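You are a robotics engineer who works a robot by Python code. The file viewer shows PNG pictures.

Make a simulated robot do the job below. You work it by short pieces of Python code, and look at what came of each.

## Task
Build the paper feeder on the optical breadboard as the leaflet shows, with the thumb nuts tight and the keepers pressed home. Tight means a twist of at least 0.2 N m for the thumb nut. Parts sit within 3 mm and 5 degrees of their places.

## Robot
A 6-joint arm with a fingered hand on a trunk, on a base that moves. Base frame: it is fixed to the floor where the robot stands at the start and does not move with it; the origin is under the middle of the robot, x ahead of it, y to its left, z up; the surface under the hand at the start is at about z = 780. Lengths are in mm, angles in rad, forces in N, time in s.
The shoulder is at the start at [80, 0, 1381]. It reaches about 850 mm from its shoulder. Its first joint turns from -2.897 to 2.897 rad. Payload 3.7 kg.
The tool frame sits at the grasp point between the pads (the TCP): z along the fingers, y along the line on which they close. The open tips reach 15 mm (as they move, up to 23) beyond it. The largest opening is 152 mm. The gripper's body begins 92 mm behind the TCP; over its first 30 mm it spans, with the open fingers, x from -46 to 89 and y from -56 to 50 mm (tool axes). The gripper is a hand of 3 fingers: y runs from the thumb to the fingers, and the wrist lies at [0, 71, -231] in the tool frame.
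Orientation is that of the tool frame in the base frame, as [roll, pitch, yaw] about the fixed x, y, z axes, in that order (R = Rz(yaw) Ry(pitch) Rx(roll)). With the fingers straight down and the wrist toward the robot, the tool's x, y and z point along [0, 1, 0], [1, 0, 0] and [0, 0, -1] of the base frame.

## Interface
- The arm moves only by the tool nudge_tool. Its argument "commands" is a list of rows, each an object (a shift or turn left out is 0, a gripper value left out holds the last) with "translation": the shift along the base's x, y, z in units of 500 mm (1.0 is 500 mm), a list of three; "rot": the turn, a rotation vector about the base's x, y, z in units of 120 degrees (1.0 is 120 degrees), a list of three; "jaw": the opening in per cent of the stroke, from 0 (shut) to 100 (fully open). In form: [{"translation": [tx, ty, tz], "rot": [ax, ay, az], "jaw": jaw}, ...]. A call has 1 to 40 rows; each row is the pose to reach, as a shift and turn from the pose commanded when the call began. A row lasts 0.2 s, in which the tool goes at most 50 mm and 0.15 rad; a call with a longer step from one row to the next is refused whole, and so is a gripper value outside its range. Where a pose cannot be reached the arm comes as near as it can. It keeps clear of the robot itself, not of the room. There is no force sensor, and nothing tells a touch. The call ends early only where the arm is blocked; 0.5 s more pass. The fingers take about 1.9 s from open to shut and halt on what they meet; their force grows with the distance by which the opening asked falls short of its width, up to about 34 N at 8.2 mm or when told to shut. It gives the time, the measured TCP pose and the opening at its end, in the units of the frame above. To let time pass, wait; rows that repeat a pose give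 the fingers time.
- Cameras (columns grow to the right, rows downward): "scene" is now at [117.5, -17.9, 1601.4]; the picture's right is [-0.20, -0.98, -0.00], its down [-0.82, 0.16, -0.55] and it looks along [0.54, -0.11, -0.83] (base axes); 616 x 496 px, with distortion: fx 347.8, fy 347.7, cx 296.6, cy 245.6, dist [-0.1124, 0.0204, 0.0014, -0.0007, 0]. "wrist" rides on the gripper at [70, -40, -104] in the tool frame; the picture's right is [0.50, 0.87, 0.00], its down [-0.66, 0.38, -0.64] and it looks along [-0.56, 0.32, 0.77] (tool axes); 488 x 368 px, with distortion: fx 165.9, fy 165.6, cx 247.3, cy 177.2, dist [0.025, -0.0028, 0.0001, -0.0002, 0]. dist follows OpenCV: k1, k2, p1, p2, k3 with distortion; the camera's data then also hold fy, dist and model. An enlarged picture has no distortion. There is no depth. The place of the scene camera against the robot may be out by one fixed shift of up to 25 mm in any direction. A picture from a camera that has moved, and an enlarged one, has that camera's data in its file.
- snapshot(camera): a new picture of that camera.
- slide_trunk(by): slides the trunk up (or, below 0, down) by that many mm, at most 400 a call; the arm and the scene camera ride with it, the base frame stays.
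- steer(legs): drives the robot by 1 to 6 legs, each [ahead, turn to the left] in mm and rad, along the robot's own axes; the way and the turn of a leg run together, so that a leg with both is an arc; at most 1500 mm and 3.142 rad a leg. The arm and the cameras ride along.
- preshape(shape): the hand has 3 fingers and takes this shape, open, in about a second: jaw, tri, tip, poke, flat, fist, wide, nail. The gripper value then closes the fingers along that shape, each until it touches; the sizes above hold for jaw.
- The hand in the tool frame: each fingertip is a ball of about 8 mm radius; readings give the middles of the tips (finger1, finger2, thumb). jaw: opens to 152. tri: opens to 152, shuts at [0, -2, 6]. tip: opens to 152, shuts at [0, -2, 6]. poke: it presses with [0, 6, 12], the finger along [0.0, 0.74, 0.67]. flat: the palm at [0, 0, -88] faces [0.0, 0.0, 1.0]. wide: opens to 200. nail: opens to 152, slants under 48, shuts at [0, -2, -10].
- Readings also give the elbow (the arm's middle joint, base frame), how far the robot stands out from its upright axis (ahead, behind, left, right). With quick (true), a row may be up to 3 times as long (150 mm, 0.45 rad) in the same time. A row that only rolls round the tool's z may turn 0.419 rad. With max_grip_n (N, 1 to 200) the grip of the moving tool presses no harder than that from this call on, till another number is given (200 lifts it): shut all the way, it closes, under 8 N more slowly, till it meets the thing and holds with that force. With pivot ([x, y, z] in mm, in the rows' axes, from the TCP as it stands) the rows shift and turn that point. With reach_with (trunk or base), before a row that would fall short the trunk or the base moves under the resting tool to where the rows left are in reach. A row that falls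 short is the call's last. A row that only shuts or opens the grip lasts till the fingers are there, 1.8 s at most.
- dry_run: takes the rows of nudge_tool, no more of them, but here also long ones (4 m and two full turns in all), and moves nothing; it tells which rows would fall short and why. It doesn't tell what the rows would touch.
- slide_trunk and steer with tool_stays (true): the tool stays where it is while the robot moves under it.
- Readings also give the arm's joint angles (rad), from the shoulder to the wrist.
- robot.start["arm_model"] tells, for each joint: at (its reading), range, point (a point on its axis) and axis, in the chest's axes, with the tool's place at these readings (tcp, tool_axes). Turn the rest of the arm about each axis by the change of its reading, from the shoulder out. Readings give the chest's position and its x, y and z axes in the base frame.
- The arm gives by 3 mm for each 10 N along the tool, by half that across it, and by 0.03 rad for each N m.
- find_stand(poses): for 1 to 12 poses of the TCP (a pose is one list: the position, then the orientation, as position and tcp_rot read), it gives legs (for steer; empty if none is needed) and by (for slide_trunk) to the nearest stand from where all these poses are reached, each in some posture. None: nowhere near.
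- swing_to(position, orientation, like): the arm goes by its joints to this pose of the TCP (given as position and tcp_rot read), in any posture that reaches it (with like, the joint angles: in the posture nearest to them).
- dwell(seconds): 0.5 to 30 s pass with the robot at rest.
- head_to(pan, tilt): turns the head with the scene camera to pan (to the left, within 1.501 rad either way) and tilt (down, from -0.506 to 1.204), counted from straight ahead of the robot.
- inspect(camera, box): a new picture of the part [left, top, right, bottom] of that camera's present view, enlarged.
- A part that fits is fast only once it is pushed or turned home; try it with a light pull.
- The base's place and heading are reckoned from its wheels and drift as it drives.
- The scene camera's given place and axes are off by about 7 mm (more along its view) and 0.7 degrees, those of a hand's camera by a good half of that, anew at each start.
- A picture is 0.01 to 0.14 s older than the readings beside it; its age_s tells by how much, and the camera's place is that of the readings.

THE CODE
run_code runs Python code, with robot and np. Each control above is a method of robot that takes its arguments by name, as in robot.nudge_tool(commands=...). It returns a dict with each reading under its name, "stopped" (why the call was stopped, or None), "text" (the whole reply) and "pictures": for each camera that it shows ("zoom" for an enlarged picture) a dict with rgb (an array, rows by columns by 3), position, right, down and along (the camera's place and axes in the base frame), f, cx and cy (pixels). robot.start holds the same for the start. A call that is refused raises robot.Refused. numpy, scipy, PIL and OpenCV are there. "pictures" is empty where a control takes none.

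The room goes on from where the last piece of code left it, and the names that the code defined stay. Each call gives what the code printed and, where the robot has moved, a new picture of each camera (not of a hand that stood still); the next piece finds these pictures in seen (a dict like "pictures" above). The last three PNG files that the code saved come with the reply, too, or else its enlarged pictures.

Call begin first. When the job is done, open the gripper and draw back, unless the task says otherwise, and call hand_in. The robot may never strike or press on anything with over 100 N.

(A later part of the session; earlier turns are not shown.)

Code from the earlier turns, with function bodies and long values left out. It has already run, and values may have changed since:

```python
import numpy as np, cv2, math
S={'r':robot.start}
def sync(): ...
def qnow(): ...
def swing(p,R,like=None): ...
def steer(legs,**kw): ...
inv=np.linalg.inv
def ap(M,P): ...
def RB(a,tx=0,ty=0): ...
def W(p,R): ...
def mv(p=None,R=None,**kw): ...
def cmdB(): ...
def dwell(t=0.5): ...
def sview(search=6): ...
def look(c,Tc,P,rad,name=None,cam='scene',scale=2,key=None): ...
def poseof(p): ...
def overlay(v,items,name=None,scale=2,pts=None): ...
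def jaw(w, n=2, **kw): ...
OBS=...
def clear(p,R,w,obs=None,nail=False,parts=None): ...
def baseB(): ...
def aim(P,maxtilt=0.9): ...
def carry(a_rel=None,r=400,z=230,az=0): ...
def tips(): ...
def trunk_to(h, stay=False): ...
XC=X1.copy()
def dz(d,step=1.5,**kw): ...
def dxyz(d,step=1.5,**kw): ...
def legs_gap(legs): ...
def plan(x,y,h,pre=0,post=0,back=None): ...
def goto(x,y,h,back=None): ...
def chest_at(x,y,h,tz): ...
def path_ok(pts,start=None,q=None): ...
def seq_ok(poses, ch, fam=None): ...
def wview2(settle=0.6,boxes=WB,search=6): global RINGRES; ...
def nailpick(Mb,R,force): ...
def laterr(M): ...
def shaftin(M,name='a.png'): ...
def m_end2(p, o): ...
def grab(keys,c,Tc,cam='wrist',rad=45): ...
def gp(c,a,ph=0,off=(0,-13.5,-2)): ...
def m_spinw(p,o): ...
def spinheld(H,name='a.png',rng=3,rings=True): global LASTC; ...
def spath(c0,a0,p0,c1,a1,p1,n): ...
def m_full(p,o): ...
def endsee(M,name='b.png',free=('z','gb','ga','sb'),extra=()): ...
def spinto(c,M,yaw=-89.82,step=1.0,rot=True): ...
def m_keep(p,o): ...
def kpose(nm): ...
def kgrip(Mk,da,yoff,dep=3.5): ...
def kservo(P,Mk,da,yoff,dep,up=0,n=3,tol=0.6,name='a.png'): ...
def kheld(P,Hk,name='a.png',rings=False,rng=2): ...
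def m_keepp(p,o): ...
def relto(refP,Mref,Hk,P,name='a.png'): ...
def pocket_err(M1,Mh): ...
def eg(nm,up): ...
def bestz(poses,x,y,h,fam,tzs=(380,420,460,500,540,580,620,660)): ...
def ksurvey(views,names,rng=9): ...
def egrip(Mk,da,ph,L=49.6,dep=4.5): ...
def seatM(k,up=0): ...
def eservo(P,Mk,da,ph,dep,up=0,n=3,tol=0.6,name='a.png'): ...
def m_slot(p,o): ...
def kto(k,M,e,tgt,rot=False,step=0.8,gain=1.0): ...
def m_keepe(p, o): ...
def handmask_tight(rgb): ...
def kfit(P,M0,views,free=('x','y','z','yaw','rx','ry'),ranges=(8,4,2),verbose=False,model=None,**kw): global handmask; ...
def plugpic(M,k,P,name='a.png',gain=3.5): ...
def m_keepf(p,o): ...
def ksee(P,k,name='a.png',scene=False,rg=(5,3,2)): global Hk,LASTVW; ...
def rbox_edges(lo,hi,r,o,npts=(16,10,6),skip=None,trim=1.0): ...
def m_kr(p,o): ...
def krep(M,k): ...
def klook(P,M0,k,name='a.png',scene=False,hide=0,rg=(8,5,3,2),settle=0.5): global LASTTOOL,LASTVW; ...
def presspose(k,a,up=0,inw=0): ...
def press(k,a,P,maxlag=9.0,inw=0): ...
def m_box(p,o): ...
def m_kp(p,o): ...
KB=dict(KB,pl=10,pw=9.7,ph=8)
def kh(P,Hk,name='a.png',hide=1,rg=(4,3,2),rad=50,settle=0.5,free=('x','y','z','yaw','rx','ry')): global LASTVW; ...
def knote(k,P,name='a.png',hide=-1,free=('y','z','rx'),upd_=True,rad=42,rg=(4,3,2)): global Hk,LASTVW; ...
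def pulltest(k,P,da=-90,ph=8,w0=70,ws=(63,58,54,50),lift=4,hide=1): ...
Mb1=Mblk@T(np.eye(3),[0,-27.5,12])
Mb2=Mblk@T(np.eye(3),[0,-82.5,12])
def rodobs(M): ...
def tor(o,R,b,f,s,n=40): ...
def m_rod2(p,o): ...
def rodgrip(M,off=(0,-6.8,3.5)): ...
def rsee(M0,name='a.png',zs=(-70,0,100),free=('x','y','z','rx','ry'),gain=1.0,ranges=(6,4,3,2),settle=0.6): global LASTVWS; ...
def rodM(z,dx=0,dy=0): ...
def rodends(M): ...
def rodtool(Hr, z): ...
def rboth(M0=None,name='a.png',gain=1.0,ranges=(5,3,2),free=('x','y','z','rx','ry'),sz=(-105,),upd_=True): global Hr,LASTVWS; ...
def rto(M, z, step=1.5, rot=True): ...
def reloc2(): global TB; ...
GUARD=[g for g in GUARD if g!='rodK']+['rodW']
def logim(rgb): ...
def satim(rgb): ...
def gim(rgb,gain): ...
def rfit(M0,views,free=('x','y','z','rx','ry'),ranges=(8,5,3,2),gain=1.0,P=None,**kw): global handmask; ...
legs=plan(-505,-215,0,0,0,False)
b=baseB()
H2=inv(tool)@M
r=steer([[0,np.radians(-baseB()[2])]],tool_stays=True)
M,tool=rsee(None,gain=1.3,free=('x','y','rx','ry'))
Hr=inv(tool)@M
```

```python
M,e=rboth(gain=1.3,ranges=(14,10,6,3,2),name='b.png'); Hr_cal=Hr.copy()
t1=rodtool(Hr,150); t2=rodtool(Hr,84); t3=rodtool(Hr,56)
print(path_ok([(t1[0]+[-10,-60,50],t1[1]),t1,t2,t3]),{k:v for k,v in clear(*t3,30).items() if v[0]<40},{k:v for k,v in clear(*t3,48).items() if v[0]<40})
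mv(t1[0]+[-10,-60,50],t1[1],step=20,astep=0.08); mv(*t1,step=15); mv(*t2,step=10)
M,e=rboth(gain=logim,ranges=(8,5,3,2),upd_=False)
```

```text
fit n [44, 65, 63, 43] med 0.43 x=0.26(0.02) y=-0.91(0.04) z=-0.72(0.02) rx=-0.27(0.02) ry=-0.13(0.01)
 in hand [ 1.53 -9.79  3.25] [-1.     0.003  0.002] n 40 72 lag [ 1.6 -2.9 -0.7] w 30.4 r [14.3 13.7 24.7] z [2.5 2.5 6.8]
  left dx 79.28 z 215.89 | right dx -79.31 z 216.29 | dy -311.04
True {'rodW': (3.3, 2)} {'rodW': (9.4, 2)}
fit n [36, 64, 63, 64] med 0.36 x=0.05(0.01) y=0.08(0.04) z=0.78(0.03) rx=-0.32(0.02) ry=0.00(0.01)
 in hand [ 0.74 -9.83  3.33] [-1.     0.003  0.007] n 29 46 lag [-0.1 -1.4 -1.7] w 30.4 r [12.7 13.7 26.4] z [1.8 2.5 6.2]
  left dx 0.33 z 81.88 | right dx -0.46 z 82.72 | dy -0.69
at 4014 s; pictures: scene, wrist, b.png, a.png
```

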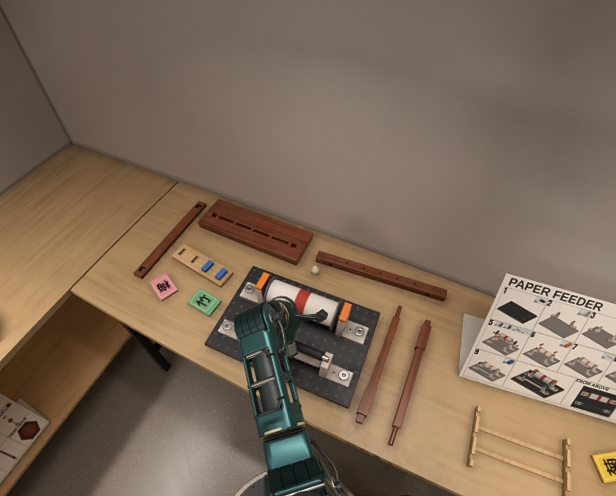

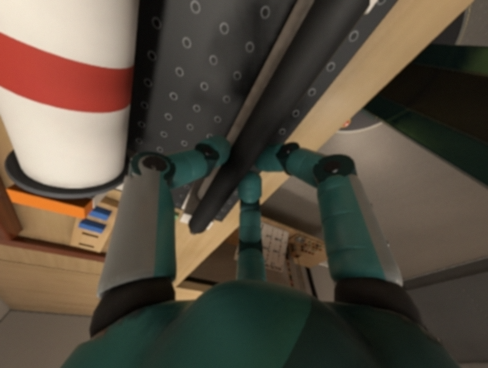

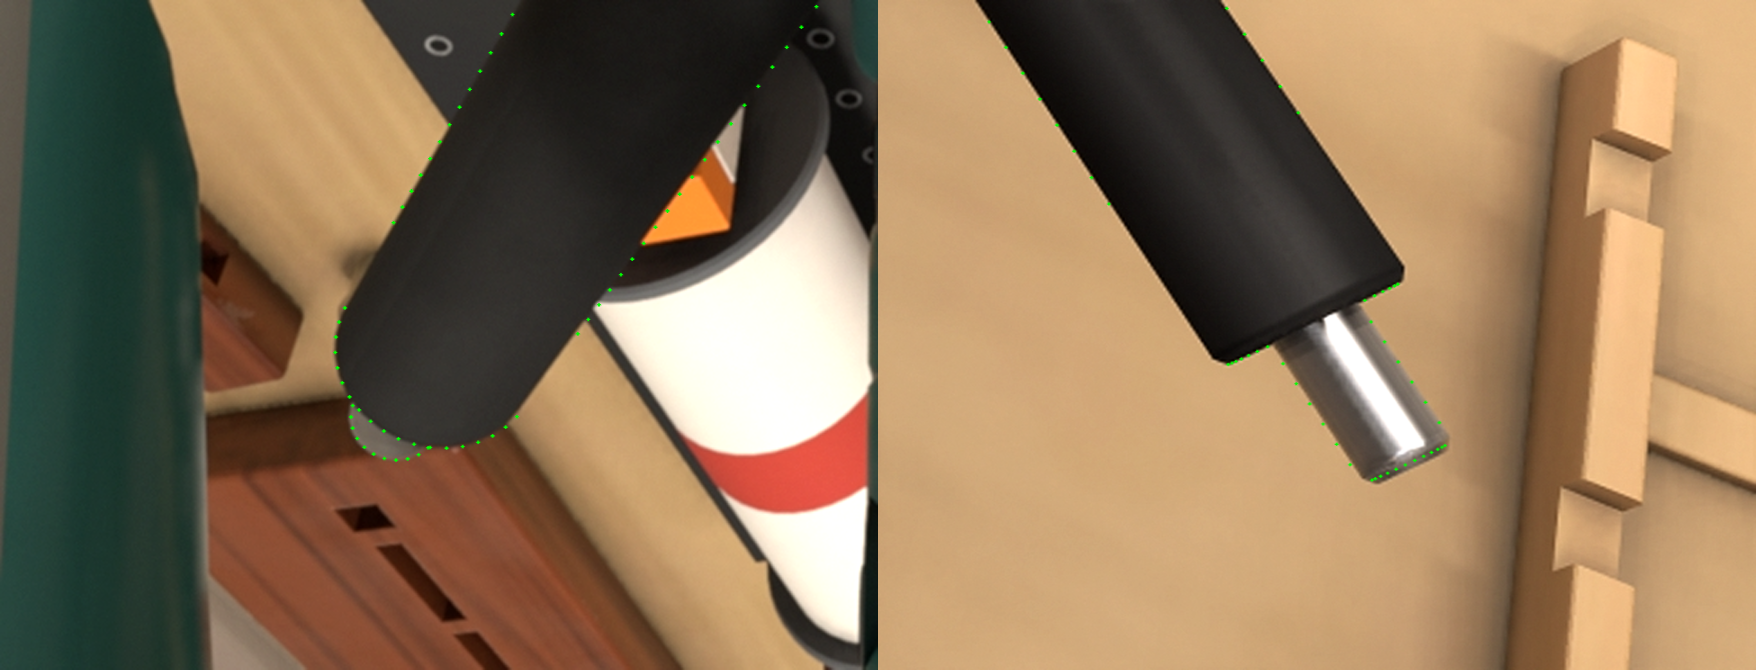

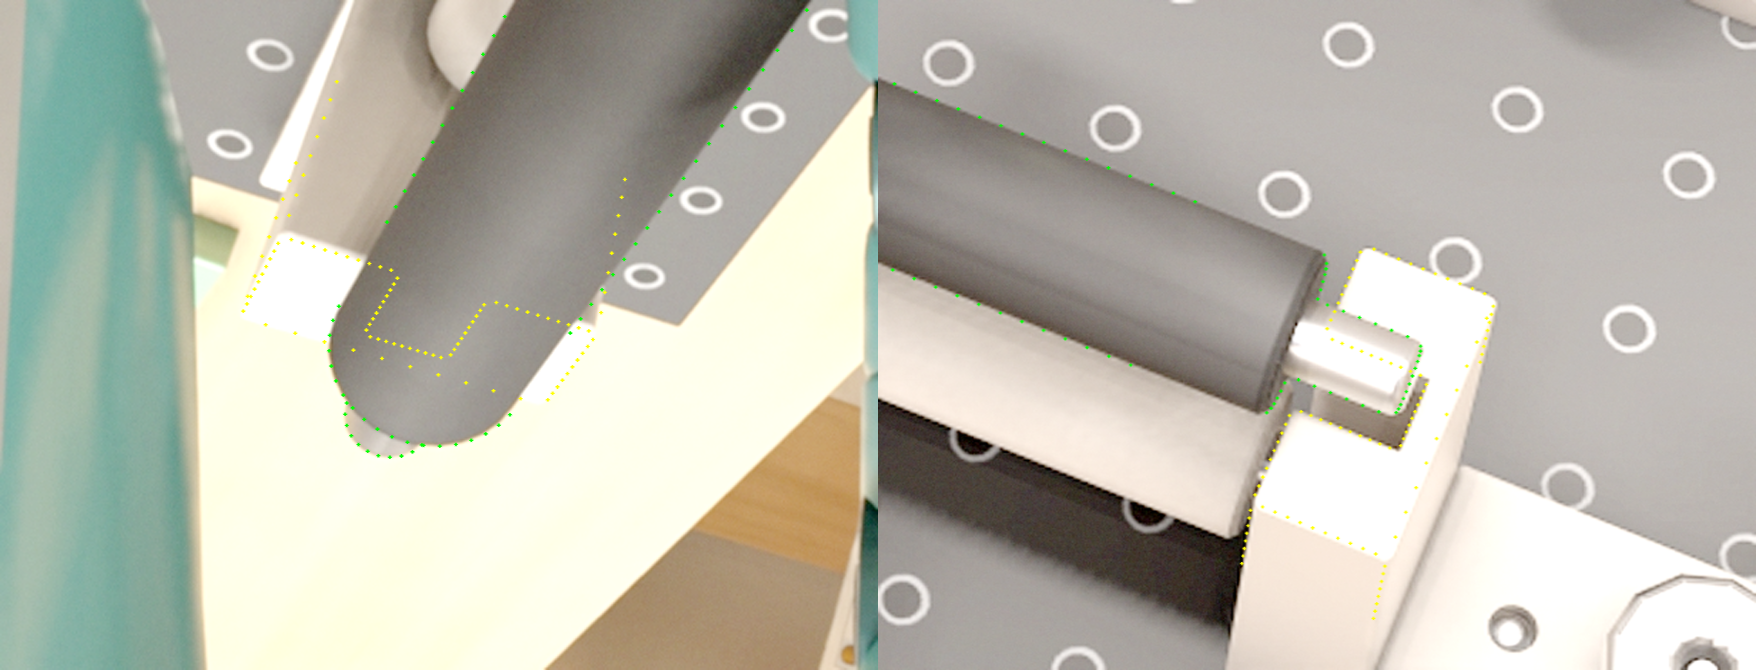

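```python
M,e=rboth(gain=logim,ranges=(5,3,2),name=None)
rto(M,77,rot=False); M,e=rboth(gain=logim,ranges=(8,5,3,2),name=None)
if max(abs(e[0]),abs(e[2]))>1.0 or abs(e[4])>0.9:
    rto(M,76.8,rot=abs(e[0]-e[2])>1.3); M,e=rboth(gain=logim,ranges=(8,5,3,2),name=None)
assert max(abs(e[0]),abs(e[2]))<1.5 and abs(e[4])<1.2
dxyz([-(e[0]+e[2])/2*0.7,-e[4]*0.7,-2],step=1,gmin=None); dz(-7,step=0.8,gmin=None)
M,e=rboth(gain=logim,ranges=(8,5,3,2),free=('x','y','rx','ry'))
```

```text
fit n [36, 63, 63, 64] med 0.36 x=0.05(0.01) y=0.08(0.04) z=0.78(0.03) rx=-0.32(0.02) ry=0.00(0.01)
 in hand [ 0.74 -9.83  3.34] [-1.     0.003  0.007] n 29 46 lag [-0.1 -1.5 -1.6] w 30.4 r [12.7 13.7 26.4] z [1.8 2.5 6.2]
  left dx 0.33 z 81.92 | right dx -0.47 z 82.74 | dy -0.72
fit n [35, 63, 63, 64] med 0.31 x=0.00(0.01) y=0.02(0.04) z=0.00(0.03) rx=-0.01(0.03) ry=-0.01(0.01)
 in hand [ 0.74 -9.84  3.35] [-1.     0.003  0.007] n 30 47 lag [ 0.2 -1.4 -0.8] w 30.4 r [12.7 13.7 26.4] z [1.8 2.5 6.2]
  left dx 0.66 z 77.38 | right dx -0.09 z 78.21 | dy 0.12
fit n [38, 62, 61, 53] med 0.27 x=0.01(0.01) y=0.06(0.04) rx=0.15(0.03) ry=-0.09(0.01)
 in hand [ 0.74 -9.85  3.41] [-1.     0.005  0.004] n 27 47 lag [ 0.4 -0.7 -0.3] w 30.4 r [12.7 13.7 26.4] z [1.8 2.5 6.2]
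  left dx 0.50 z 69.18 | right dx 0.13 z 69.38 | dy 0.65
at 4020 s; pictures: scene, wrist, a.png
```

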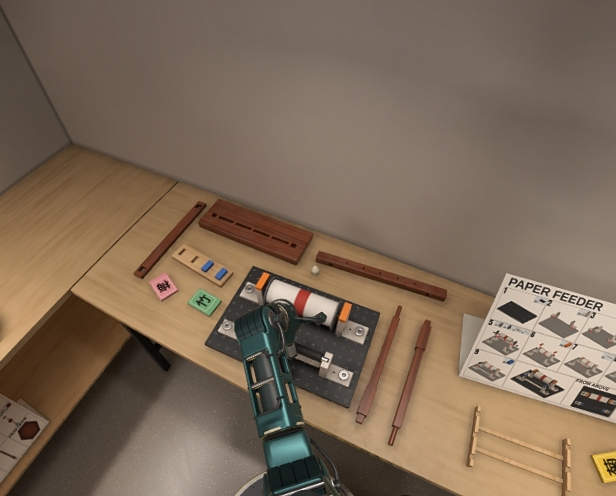

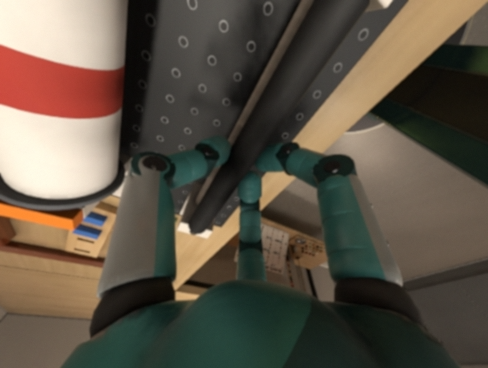

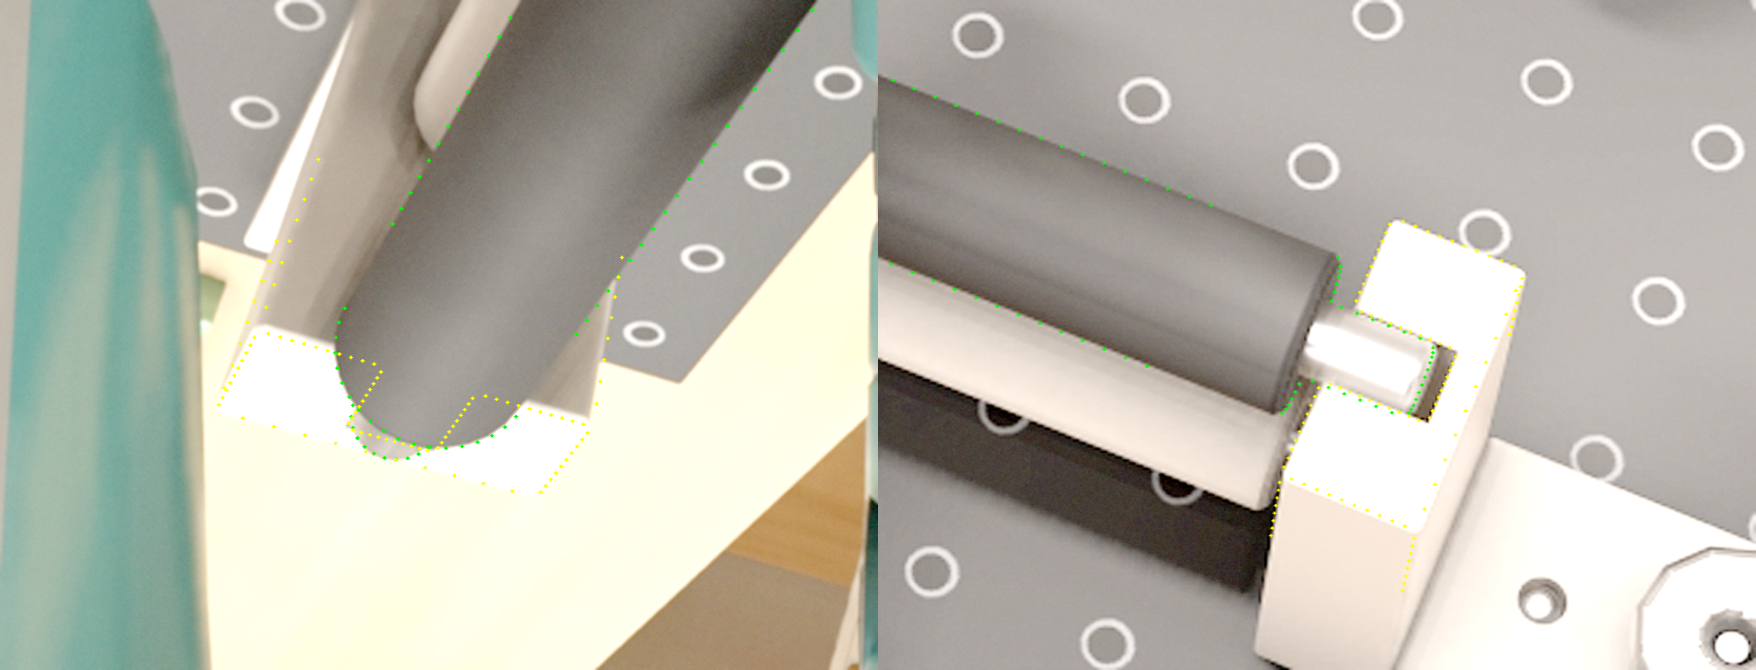

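```python
dxyz([-0.2,-0.5,-1],step=1,gmin=None); dz(-10,step=1,gmin=None)
M,e=rboth(gain=logim,ranges=(8,5,3,2),free=('x','y','rx','ry'),name=None)
dz(56.0-(e[1]+e[3])/2,step=0.6,gmin=None)
M,e=rboth(gain=logim,ranges=(8,5,3,2),free=('x','y','rx','ry'))
```

```text
fit n [37, 61, 60, 52] med 0.27 x=0.11(0.02) y=-0.18(0.05) rx=0.12(0.03) ry=-0.02(0.01)
 in hand [ 0.74 -9.96  3.23] [-1.     0.005  0.002] n 29 47 lag [ 0.6 -1.6 -0.9] w 30.4 r [12.2 13.2 26.4] z [1.  1.9 6.2]
  left dx 0.58 z 58.00 | right dx 0.28 z 57.73 | dy -0.75
fit n [38, 65, 62, 54] med 0.28 x=0.09(0.02) y=-0.14(0.05) rx=0.03(0.03) ry=-0.02(0.01)
 in hand [  0.74 -10.05   3.09] [-1.     0.005  0.002] n 28 47 lag [ 0.1 -1.9 -0.3] w 30.4 r [12.2 13.2 26.4] z [1.  1.9 6.2]
  left dx 0.11 z 56.88 | right dx -0.12 z 56.48 | dy -1.00
at 4026 s; pictures: scene, wrist, a.png
```

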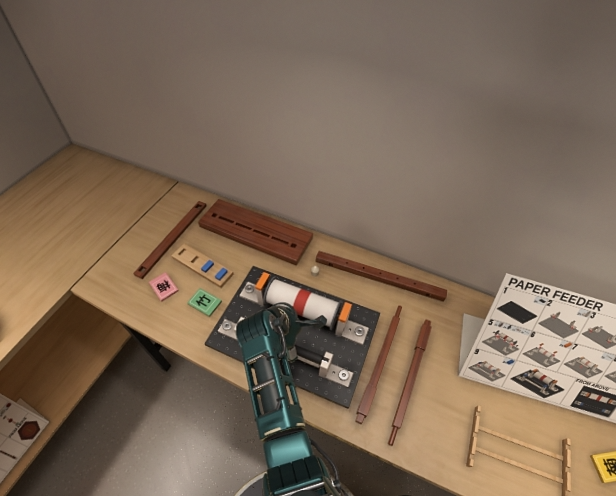

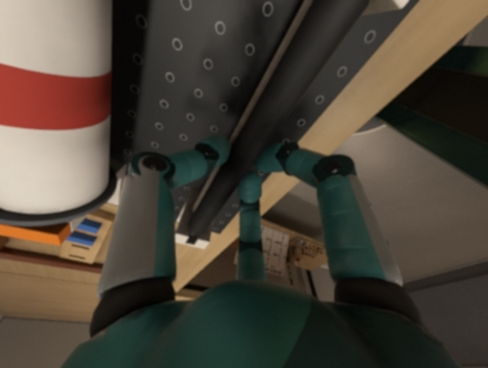

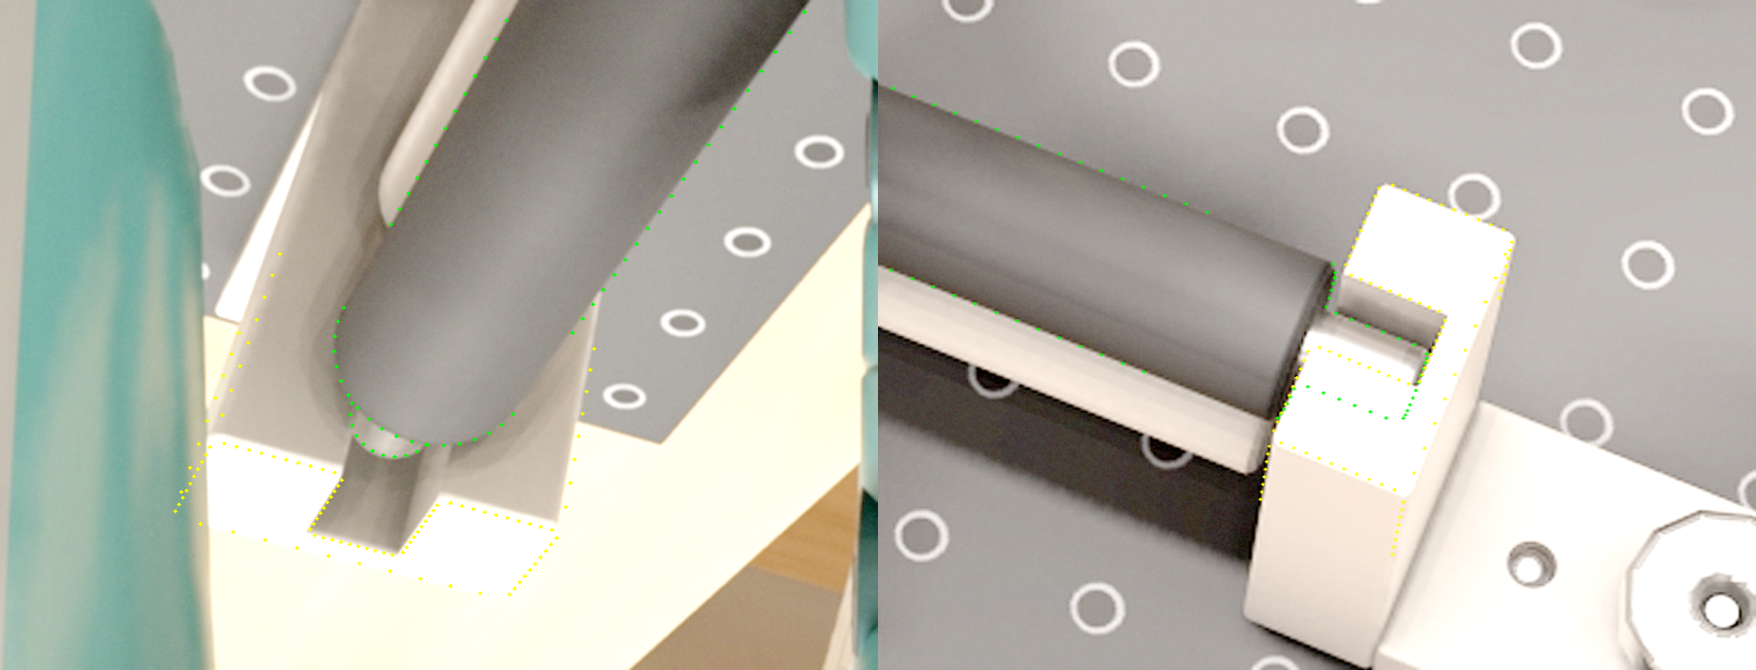

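```python
dz(1.0,gmin=None); dxyz([0,0.8,0],gmin=None); dz(-1.8,step=0.6,gmin=None)
M,e=rboth(gain=logim,ranges=(8,5,3,2),free=('x','y','rx','ry'),name=None)
for w in (32,38,48): jaw(w,n=3)
print(tips())
dz(35,step=5,gmin=None); dz(90,step=15,gmin=None)
mv([-100,-300,220],RB(135))
aim([-75,0,30]); dwell(0.5); cs,Ts,ns=sview(); v1=look(cs,Ts,[-75,0,45],140,None)
q=rfit(rodM(56.3,0,0),[v1],free=('y','z','rx'),ranges=(5,3,2),gain=logim); rodends(poseof(q))
overlay(dict(v1,rgb=gim(v1['rgb'],1.4)),[(m_rod2,q)],'a.png')
```

```text
fit n [37, 64, 61, 54] med 0.25 x=0.01(0.02) y=-0.03(0.05) rx=0.08(0.03) ry=0.04(0.01)
 in hand [  0.74 -10.05   3.07] [-1.     0.005  0.001] n 28 47 lag [ 0.1 -1.4  0.3] w 30.5 r [12.2 12.7 26.4] z [1.  1.9 6.2]
  left dx 0.22 z 56.91 | right dx -0.16 z 56.17 | dy 0.25
w 46.7 r [32.3 31.4 33.1] z [6.7 7.  6.8]
fit n [179] med 0.25 y=0.19(0.09) z=0.43(0.07) rx=0.13(0.09)
  left dx -0.00 z 56.37 | right dx 0.00 z 55.85 | dy 0.43
at 4039 s; pictures: scene, wrist, a.png
```

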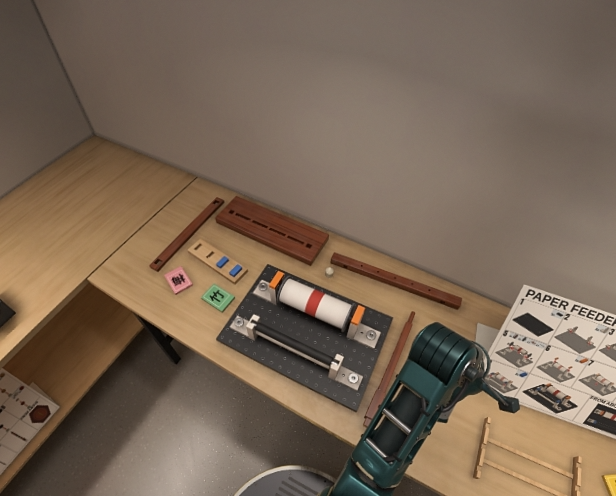

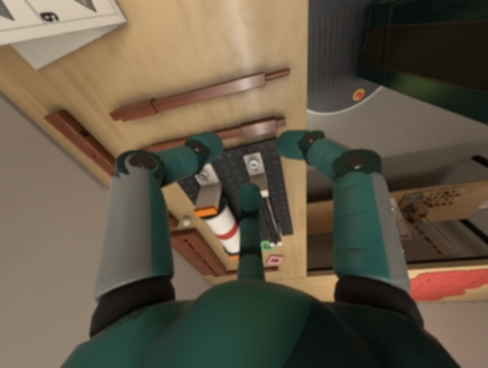

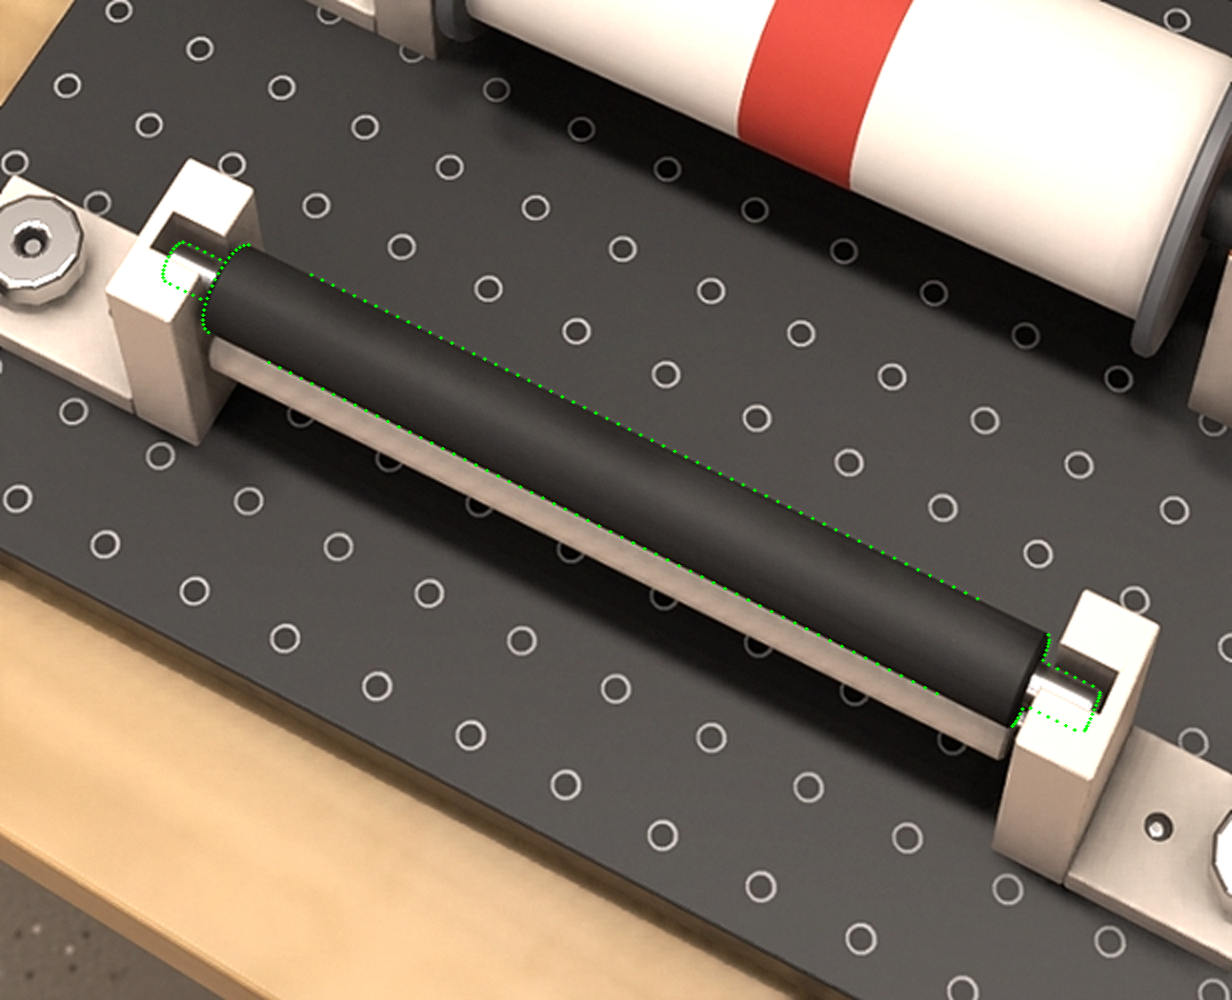

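```python
OBS['rodK']=rodobs(rodM(56.2,0,0.4)); GUARD.append('rodK')
PHB=14
pk=[egrip(M_,-90,PHB,37.6,4.5) for M_ in (Mb1,Mb2)]
print(seatM('NL').round(2),seatM('NR').round(2))
pl=[egrip(seatM(k),-90,PHB,37.6,4.5) for k in ('NL','NR')]
for nm,(p,R) in zip(('b1','b2','NL','NR'),pk+pl): print(nm,p.round(1),{k:v for k,v in clear(p,R,56).items() if v[0]<25})
for x,y in ((-400,-60),(-430,-60),(-460,-60),(-400,-120),(-430,-120),(-460,-120),(-430,0),(-460,0)):
    print((x,y),[bestz([(p+[0,0,80],R),(p,R)],x,y,0,-1) for p,R in pk+pl],[bestz([presspose(k,-90,30),presspose(k,-90,-10)],x,y,0,-1) for k in ('NL','NR')])
```

```text
[[  1.     0.     0.   -75.5 ]
 [ -0.     1.     0.   114.21]
 [  0.     0.     1.    82.73]
 [  0.     0.     0.     1.  ]] [[   1.      0.01    0.    -74.84]
 [  -0.01    1.      0.   -114.28]
 [   0.      0.      1.     82.71]
 [   0.      0.      0.      1.  ]]
b1 [ 79.2 337.4  13.7] {'table': (12.1, 0), 'kblock': (-2.1, 1), 'kb1': (3.7, 1)}
b2 [ 70.8 283.1  13.7] {'table': (12.1, 0), 'kblock': (-2.1, 0), 'kb1': (-1.2, 2), 'kb2': (3.7, 0), 'green': (19.3, 1)}
NL [-75.5 127.3  87.2] {'NL_up': (4.9, 0), 'rodK': (19.1, 0)}
NR [ -74.7 -101.2   87.2] {'NR_up': (5.0, 1), 'rodK': (14.3, 2)}
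(-400, -60) [(0.62, 460), (0.72, 500), (0.23, 540), (-1.0, 660)] [(0.28, 580), (-1.0, 660)]
(-430, -60) [(0.61, 420), (0.65, 460), (0.31, 580), (-1.0, 660)] [(0.33, 620), (-1.0, 660)]
(-460, -60) [(0.61, 380), (0.62, 460), (0.38, 660), (-1.0, 660)] [(0.41, 620), (-1.0, 660)]
(-400, -120) [(0.53, 420), (0.61, 500), (0.32, 540), (-1.0, 660)] [(0.36, 580), (0.16, 660)]
(-430, -120) [(0.54, 380), (0.6, 460), (0.36, 580), (-1.0, 660)] [(0.42, 580), (0.18, 660)]
(-460, -120) [(0.41, 380), (0.59, 380), (0.44, 580), (-1.0, 660)] [(0.48, 660), (0.2, 660)]
(-430, 0) [(0.64, 460), (0.64, 540), (0.27, 660), (-1.0, 660)] [(0.29, 620), (-1.0, 660)]
(-460, 0) [(0.6, 460), (0.63, 500), (0.34, 660), (-1.0, 660)] [(0.36, 660), (-1.0, 660)]
at 4039 s; pictures: none, as the robot has not moved
```

```python
PHB=4
pk=[egrip(M_,-90,PHB,37.6,2.3) for M_ in (Mb1,Mb2)]
pl=[egrip(seatM(k),-90,PHB,37.6,2.3) for k in ('NL','NR')]
for nm,(p,R) in zip(('b1','b2','NL','NR'),pk+pl): print(nm,p.round(1),{k:v for k,v in clear(p,R,54).items() if v[0]<25})
for x,y in ((-400,-140),(-430,-140),(-460,-140),(-400,-180),(-430,-180),(-460,-180),(-400,-220),(-430,-220)):
    print((x,y),[bestz([(p+[0,0,80],R),(p,R)],x,y,0,-1) for p,R in pk+pl],[bestz([presspose(k,-90,30),presspose(k,-90,-10)],x,y,0,-1) for k in ('NL','NR')])
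```

```text
b1 [ 79.4 338.8  13.5] {'table': (14.8, 0), 'kblock': (0.5, 0), 'kb1': (2.8, 0)}
b2 [ 71.  284.4  13.5] {'table': (14.8, 0), 'kblock': (0.5, 0), 'kb1': (-7.8, 2), 'kb2': (2.8, 0), 'green': (21.5, 1)}
NL [-75.5 128.7  87. ] {'NL_up': (5.7, 0), 'rodK': (20.0, 0)}
NR [-74.7 -99.8  86.9] {'NR_up': (5.8, 1), 'rodK': (7.7, 2)}
(-400, -140) [(0.44, 380), (0.53, 460), (0.38, 580), (0.12, 660)] [(0.39, 580), (0.2, 660)]
(-430, -140) [(0.3, 380), (0.51, 420), (0.43, 660), (0.14, 660)] [(0.46, 580), (0.23, 660)]
(-460, -140) [(-1.0, 660), (0.44, 380), (0.51, 660), (0.16, 660)] [(0.51, 660), (0.24, 660)]
(-400, -180) [(0.21, 380), (0.47, 420), (0.46, 580), (0.18, 660)] [(0.46, 580), (0.19, 620)]
(-430, -180) [(-1.0, 660), (0.42, 380), (0.5, 660), (0.24, 660)] [(0.52, 580), (0.27, 660)]
(-460, -180) [(-1.0, 660), (0.23, 380), (0.57, 660), (0.25, 660)] [(0.57, 660), (0.33, 660)]
(-400, -220) [(-1.0, 660), (0.37, 380), (0.52, 660), (0.19, 660)] [(0.54, 580), (0.2, 620)]
(-430, -220) [(-1.0, 660), (0.15, 380), (0.58, 660), (0.27, 660)] [(0.59, 580), (0.28, 660)]
at 4039 s; pictures: none, as the robot has not moved
```

```python
mv(*carry(130,410,260,az=15)); r=swing(*W(*carry(-130,410,260,az=15))); print(r['stopped'],qnow().round(2))
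mv(*carry(-130,400,260,az=-15))
r=goto(-412,-135,0); print(r['stopped'],baseB())
reloc2()
aim([72,300,0]); dwell(0.5); cs,Ts,ns=sview(); v1=look(cs,Ts,[72,300,5],75,None)
qs=[kfit(KB,M_,[v1],model=m_kr,free=('x','y','yaw'),ranges=(8,5,3,2)) for M_ in (Mb1,Mb2)]
Mb1,Mb2=[poseof(q) for q in qs]; print(ns,[(M_[:3,3].round(1),round(np.degrees(np.arctan2(M_[1,0],M_[0,0])),1)) for M_ in (Mb1,Mb2)])
overlay(v1,[(m_kr,q) for q in qs],'a.png')
```

```text
None [-0.07  0.14  0.    2.24  0.64 -1.92  2.45]
legs [[0.0, 0.74], [115.53, 0.0], [0.0, -0.74]] gap 169
None [-414.622 -135.243    1.182]
coarse -1.0 0.0
reloc scene 84 0.008 [-1.432  0.191  0.612 -0.001  0.    -0.001]
base [-414.125 -135.583    1.216]
82 [(array([ 77.1, 324.3,   9.3]), np.float64(-9.0)), (array([ 69.7, 270.8,   9.3]), np.float64(-9.0))]
at 4061 s; pictures: scene, wrist, loc.png, a.png
```

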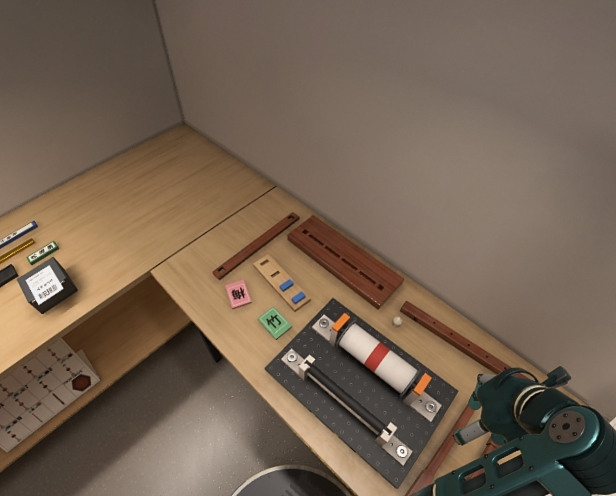

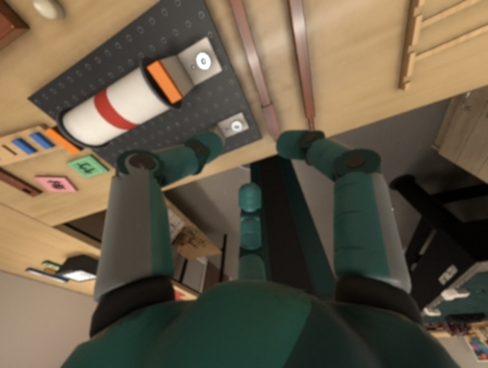

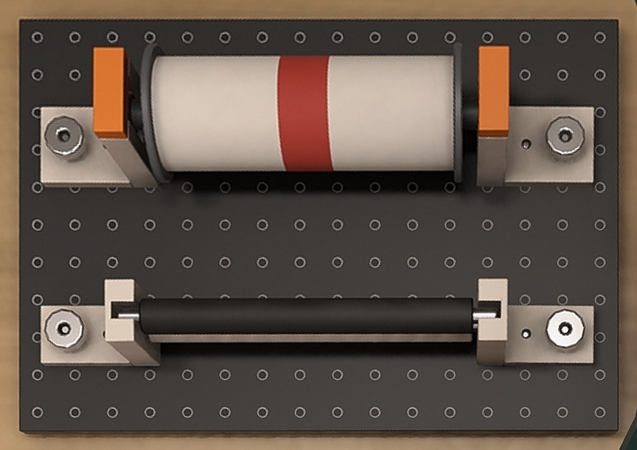

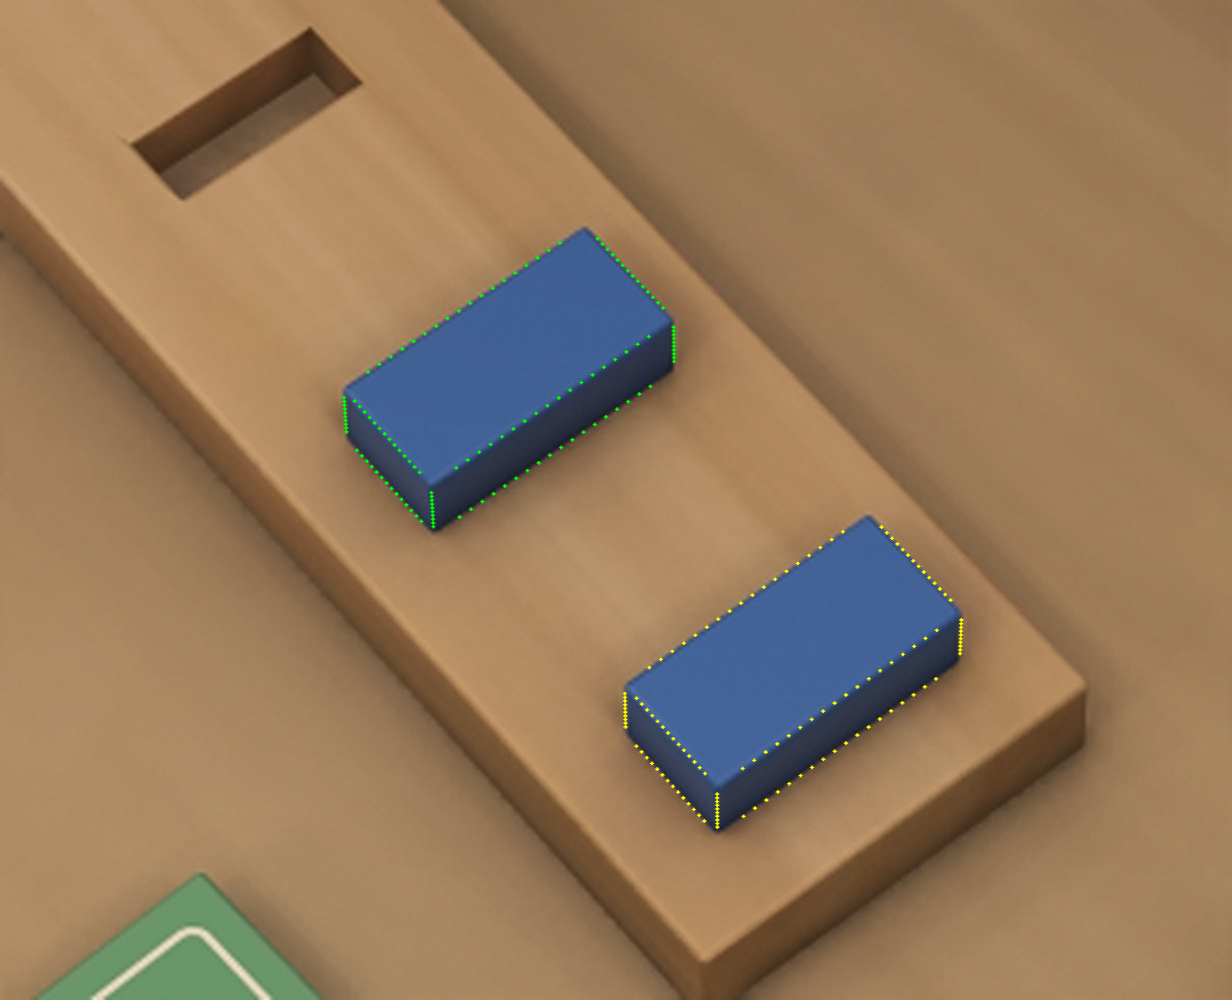

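```python
for k_,M_ in (('kb1',Mb1),('kb2',Mb2)): OBS[k_]=('b',M_,(-19,-9,-12),(19,9,0))
b=baseB(); p,R=egrip(Mb1,-90,PHB,37.6,2.3)
print([(tz,round(float(seq_ok([(p+[0,0,80],R),(p,R)],chest_at(*b,tz),-1)[0]),2)) for tz in (380,400,420,440,460)])
A1=([-20,150,200],RB(-99)); A2=([50,270,150],R)
print(path_ok([A1])); mv(*A1,jaw=100*54/152)
trunk_to(500,stay=True); print(path_ok([A2])); mv(*A2)
trunk_to(410,stay=True); print(path_ok([(p+[0,0,90],R),(p,R)]))
mv(p+[0,0,90],R); mv(p+[0,0,25],R,step=15)
def kpick_see(Mk,name='a.png',hide=0,free=('x','y','z','yaw'),rg=(10,6,3,2),P=None):
    global LASTVW
    c,Tc,n=wview2(settle=0.5); tool=Tc@inv(XC); vw=look(c,Tc,ap(Mk,[0,0,-6]),42,None,'wrist'); LASTVW=vw
    q=kfit(dict(P or KB,hide=hide),Mk,[vw],model=m_kr,ranges=rg,free=free); M=poseof(q)
    if name: overlay(dict(vw,rgb=gim(vw['rgb'],1.5)),[(m_kr,q)],name)
    f=np.array(S['r']['fingertips'])
    print('n',n,{k:round(float(q[k]),2) for k in free},'tips in keeper',ap(inv(M)@tool,f).round(1).tolist(),'lag',(tool[:3,3]-cmdB()[0]).round(1),'w',S['r']['width'])
    return M,tool
M,tool=kpick_see(Mb1)
```

```text
[(380, 0.42), (400, 0.38), (420, 0.34), (440, 0.27), (460, 0.19)]
True
True
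True
n 13 {'x': -0.7, 'y': -0.83, 'z': -0.59, 'yaw': 0.08} tips in keeper [[30.5, -2.9, 21.8], [-30.9, -3.7, 21.5], [0.5, 49.1, 26.7]] lag [-0.5 -1.4 -0. ] w 51.8
at 4075 s; pictures: scene, wrist, a.png
```

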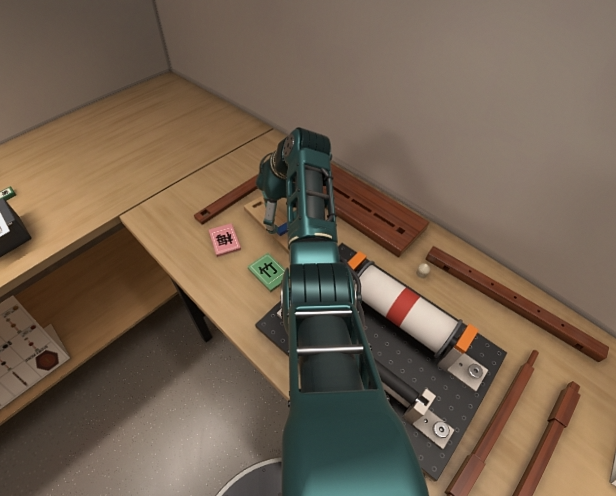

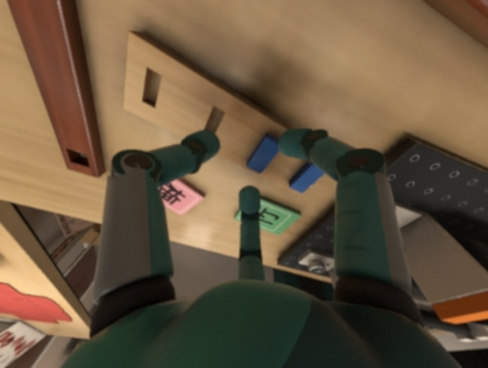

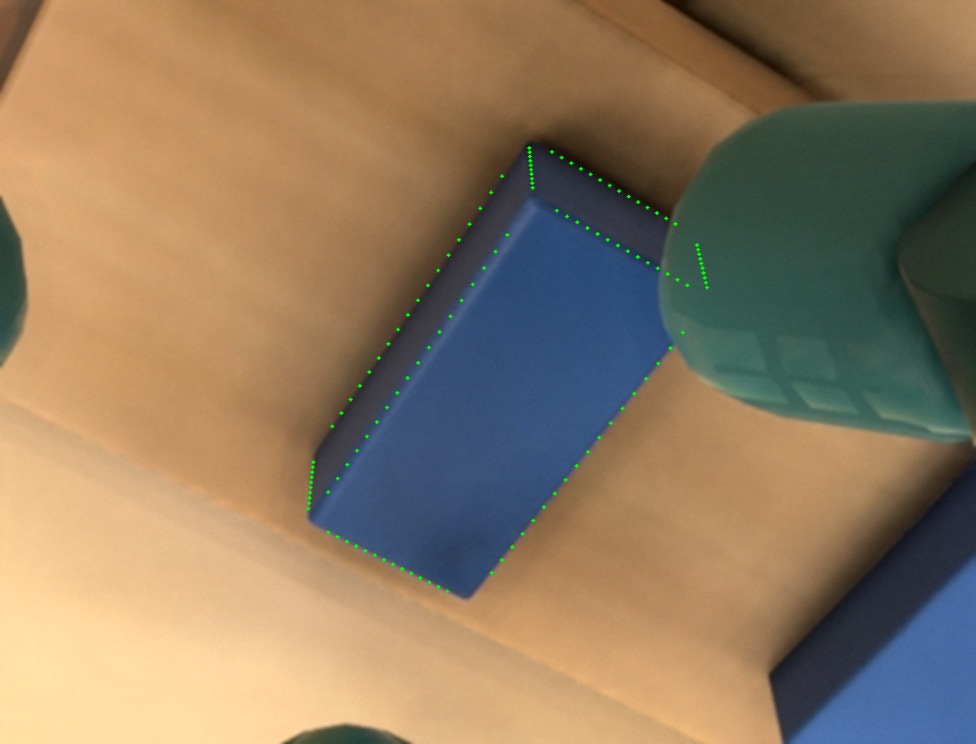

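```python
Mk=M; dz(-19.5,step=4,gmin=None); M,tool=kpick_see(Mk,name=None,rg=(6,3,2)); Mk=M
for i in range(4):
    dz(-1.2,step=0.6,gmin=None); M,tool=kpick_see(Mk,name=None if i<3 else 'a.png',rg=(4,3,2))
```

```text
n 9 {'x': 0.0, 'y': 0.06, 'z': 0.27, 'yaw': 0.23} tips in keeper [[30.7, -2.5, 1.5], [-30.7, -3.0, 1.2], [0.9, 49.6, 6.4]] lag [-0.2 -0.8 -0.6] w 51.8
n 9 {'x': -0.09, 'y': -0.14, 'z': -0.17, 'yaw': -0.13} tips in keeper [[30.6, -2.5, 0.7], [-30.8, -3.2, 0.4], [0.7, 49.5, 5.6]] lag [-0.4 -1.  -0.3] w 51.8
n 8 {'x': -0.05, 'y': -0.05, 'z': 0.01, 'yaw': -0.16} tips in keeper [[31.4, -2.9, -1.7], [-30.0, -3.6, -2.0], [1.4, 49.1, 3.2]] lag [ 0.3 -1.4 -1.3] w 51.8
n 8 {'x': -0.07, 'y': -0.06, 'z': 0.03, 'yaw': -0.14} tips in keeper [[31.4, -2.9, -1.7], [-30.1, -3.6, -2.1], [1.4, 49.1, 3.2]] lag [ 0.3 -1.4 -0.2] w 51.8
n 8 {'x': -0.08, 'y': -0.03, 'z': 0.14, 'yaw': -0.13} tips in keeper [[32.6, -3.2, -1.2], [-28.6, -2.5, -1.8], [1.3, 49.2, 2.2]] lag [ 0.2 -1.4  0.1] w 53.0
at 4082 s; pictures: scene, wrist, a.png
```

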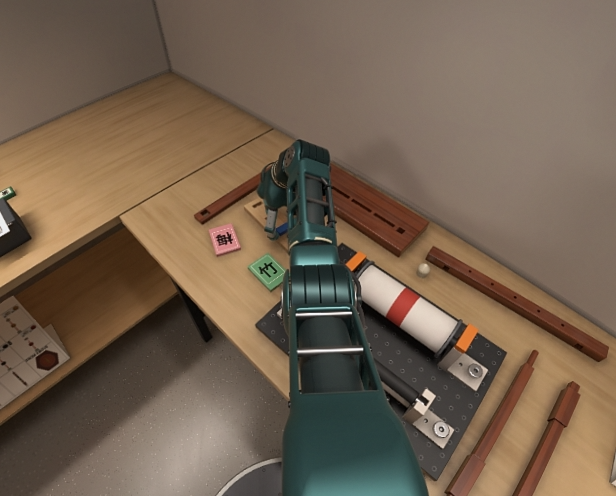

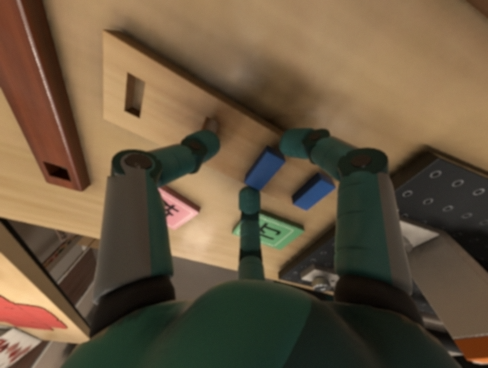

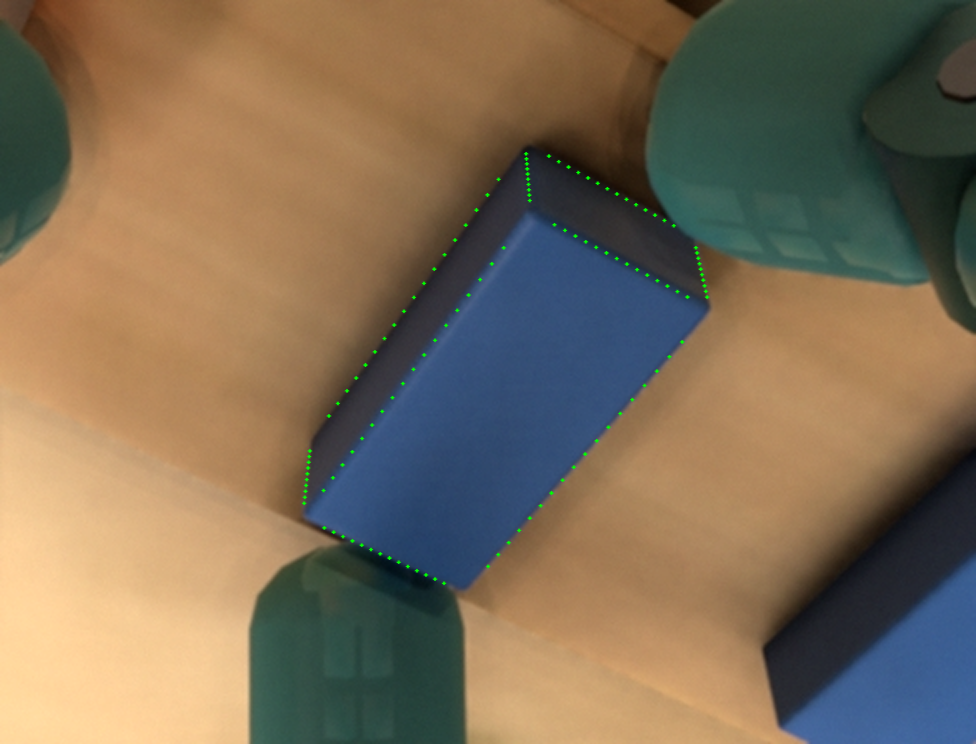

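```python
dz(1.0,step=0.6,gmin=None); dxyz(Mk[:3,:3]@np.array([-1.2,0,0]),gmin=None)
M,tool=kpick_see(Mk,name=None,rg=(4,3,2))
jaw(48,n=3,max_grip_n=6); M,tool=kpick_see(M,name=None,rg=(6,3,2),hide=1)
jaw(44,n=3); M,tool=kpick_see(M,name=None,rg=(6,3,2),hide=1)
jaw(40,n=3); M,tool=kpick_see(M,rg=(6,3,2),hide=1,free=('x','y','yaw','rx','ry')); print(tips())
```

```text
n 8 {'x': 0.01, 'y': -0.07, 'z': 0.09, 'yaw': -0.11} tips in keeper [[30.4, -3.0, -1.5], [-30.5, -2.7, -2.4], [0.6, 49.8, 2.3]] lag [ 0.8 -0.8 -0.8] w 53.7
n 8 {'x': 0.42, 'y': 0.62, 'z': 0.19, 'yaw': -0.2} tips in keeper [[27.9, -0.9, -1.7], [-27.9, -1.5, -1.6], [0.1, 46.0, 1.8]] lag [ 0.9 -0.8 -0.7] w 49.0
n 7 {'x': -0.3, 'y': 0.52, 'z': -0.15, 'yaw': -0.37} tips in keeper [[27.6, -1.0, -1.4], [-26.3, -1.8, -1.5], [0.8, 43.2, 1.4]] lag [ 0.8 -0.7 -0.7] w 43.6
n 7 {'x': -0.1, 'y': 0.06, 'yaw': 0.13, 'rx': -0.15, 'ry': -0.2} tips in keeper [[26.6, -0.8, -2.5], [-26.1, -0.3, -3.2], [-0.1, 42.3, 1.5]] lag [ 0.8 -0.9 -0.4] w 39.9
w 39.9 r [30.1 30.  28.6] z [7.1 8.  6.3]
at 4089 s; pictures: scene, wrist, a.png
```

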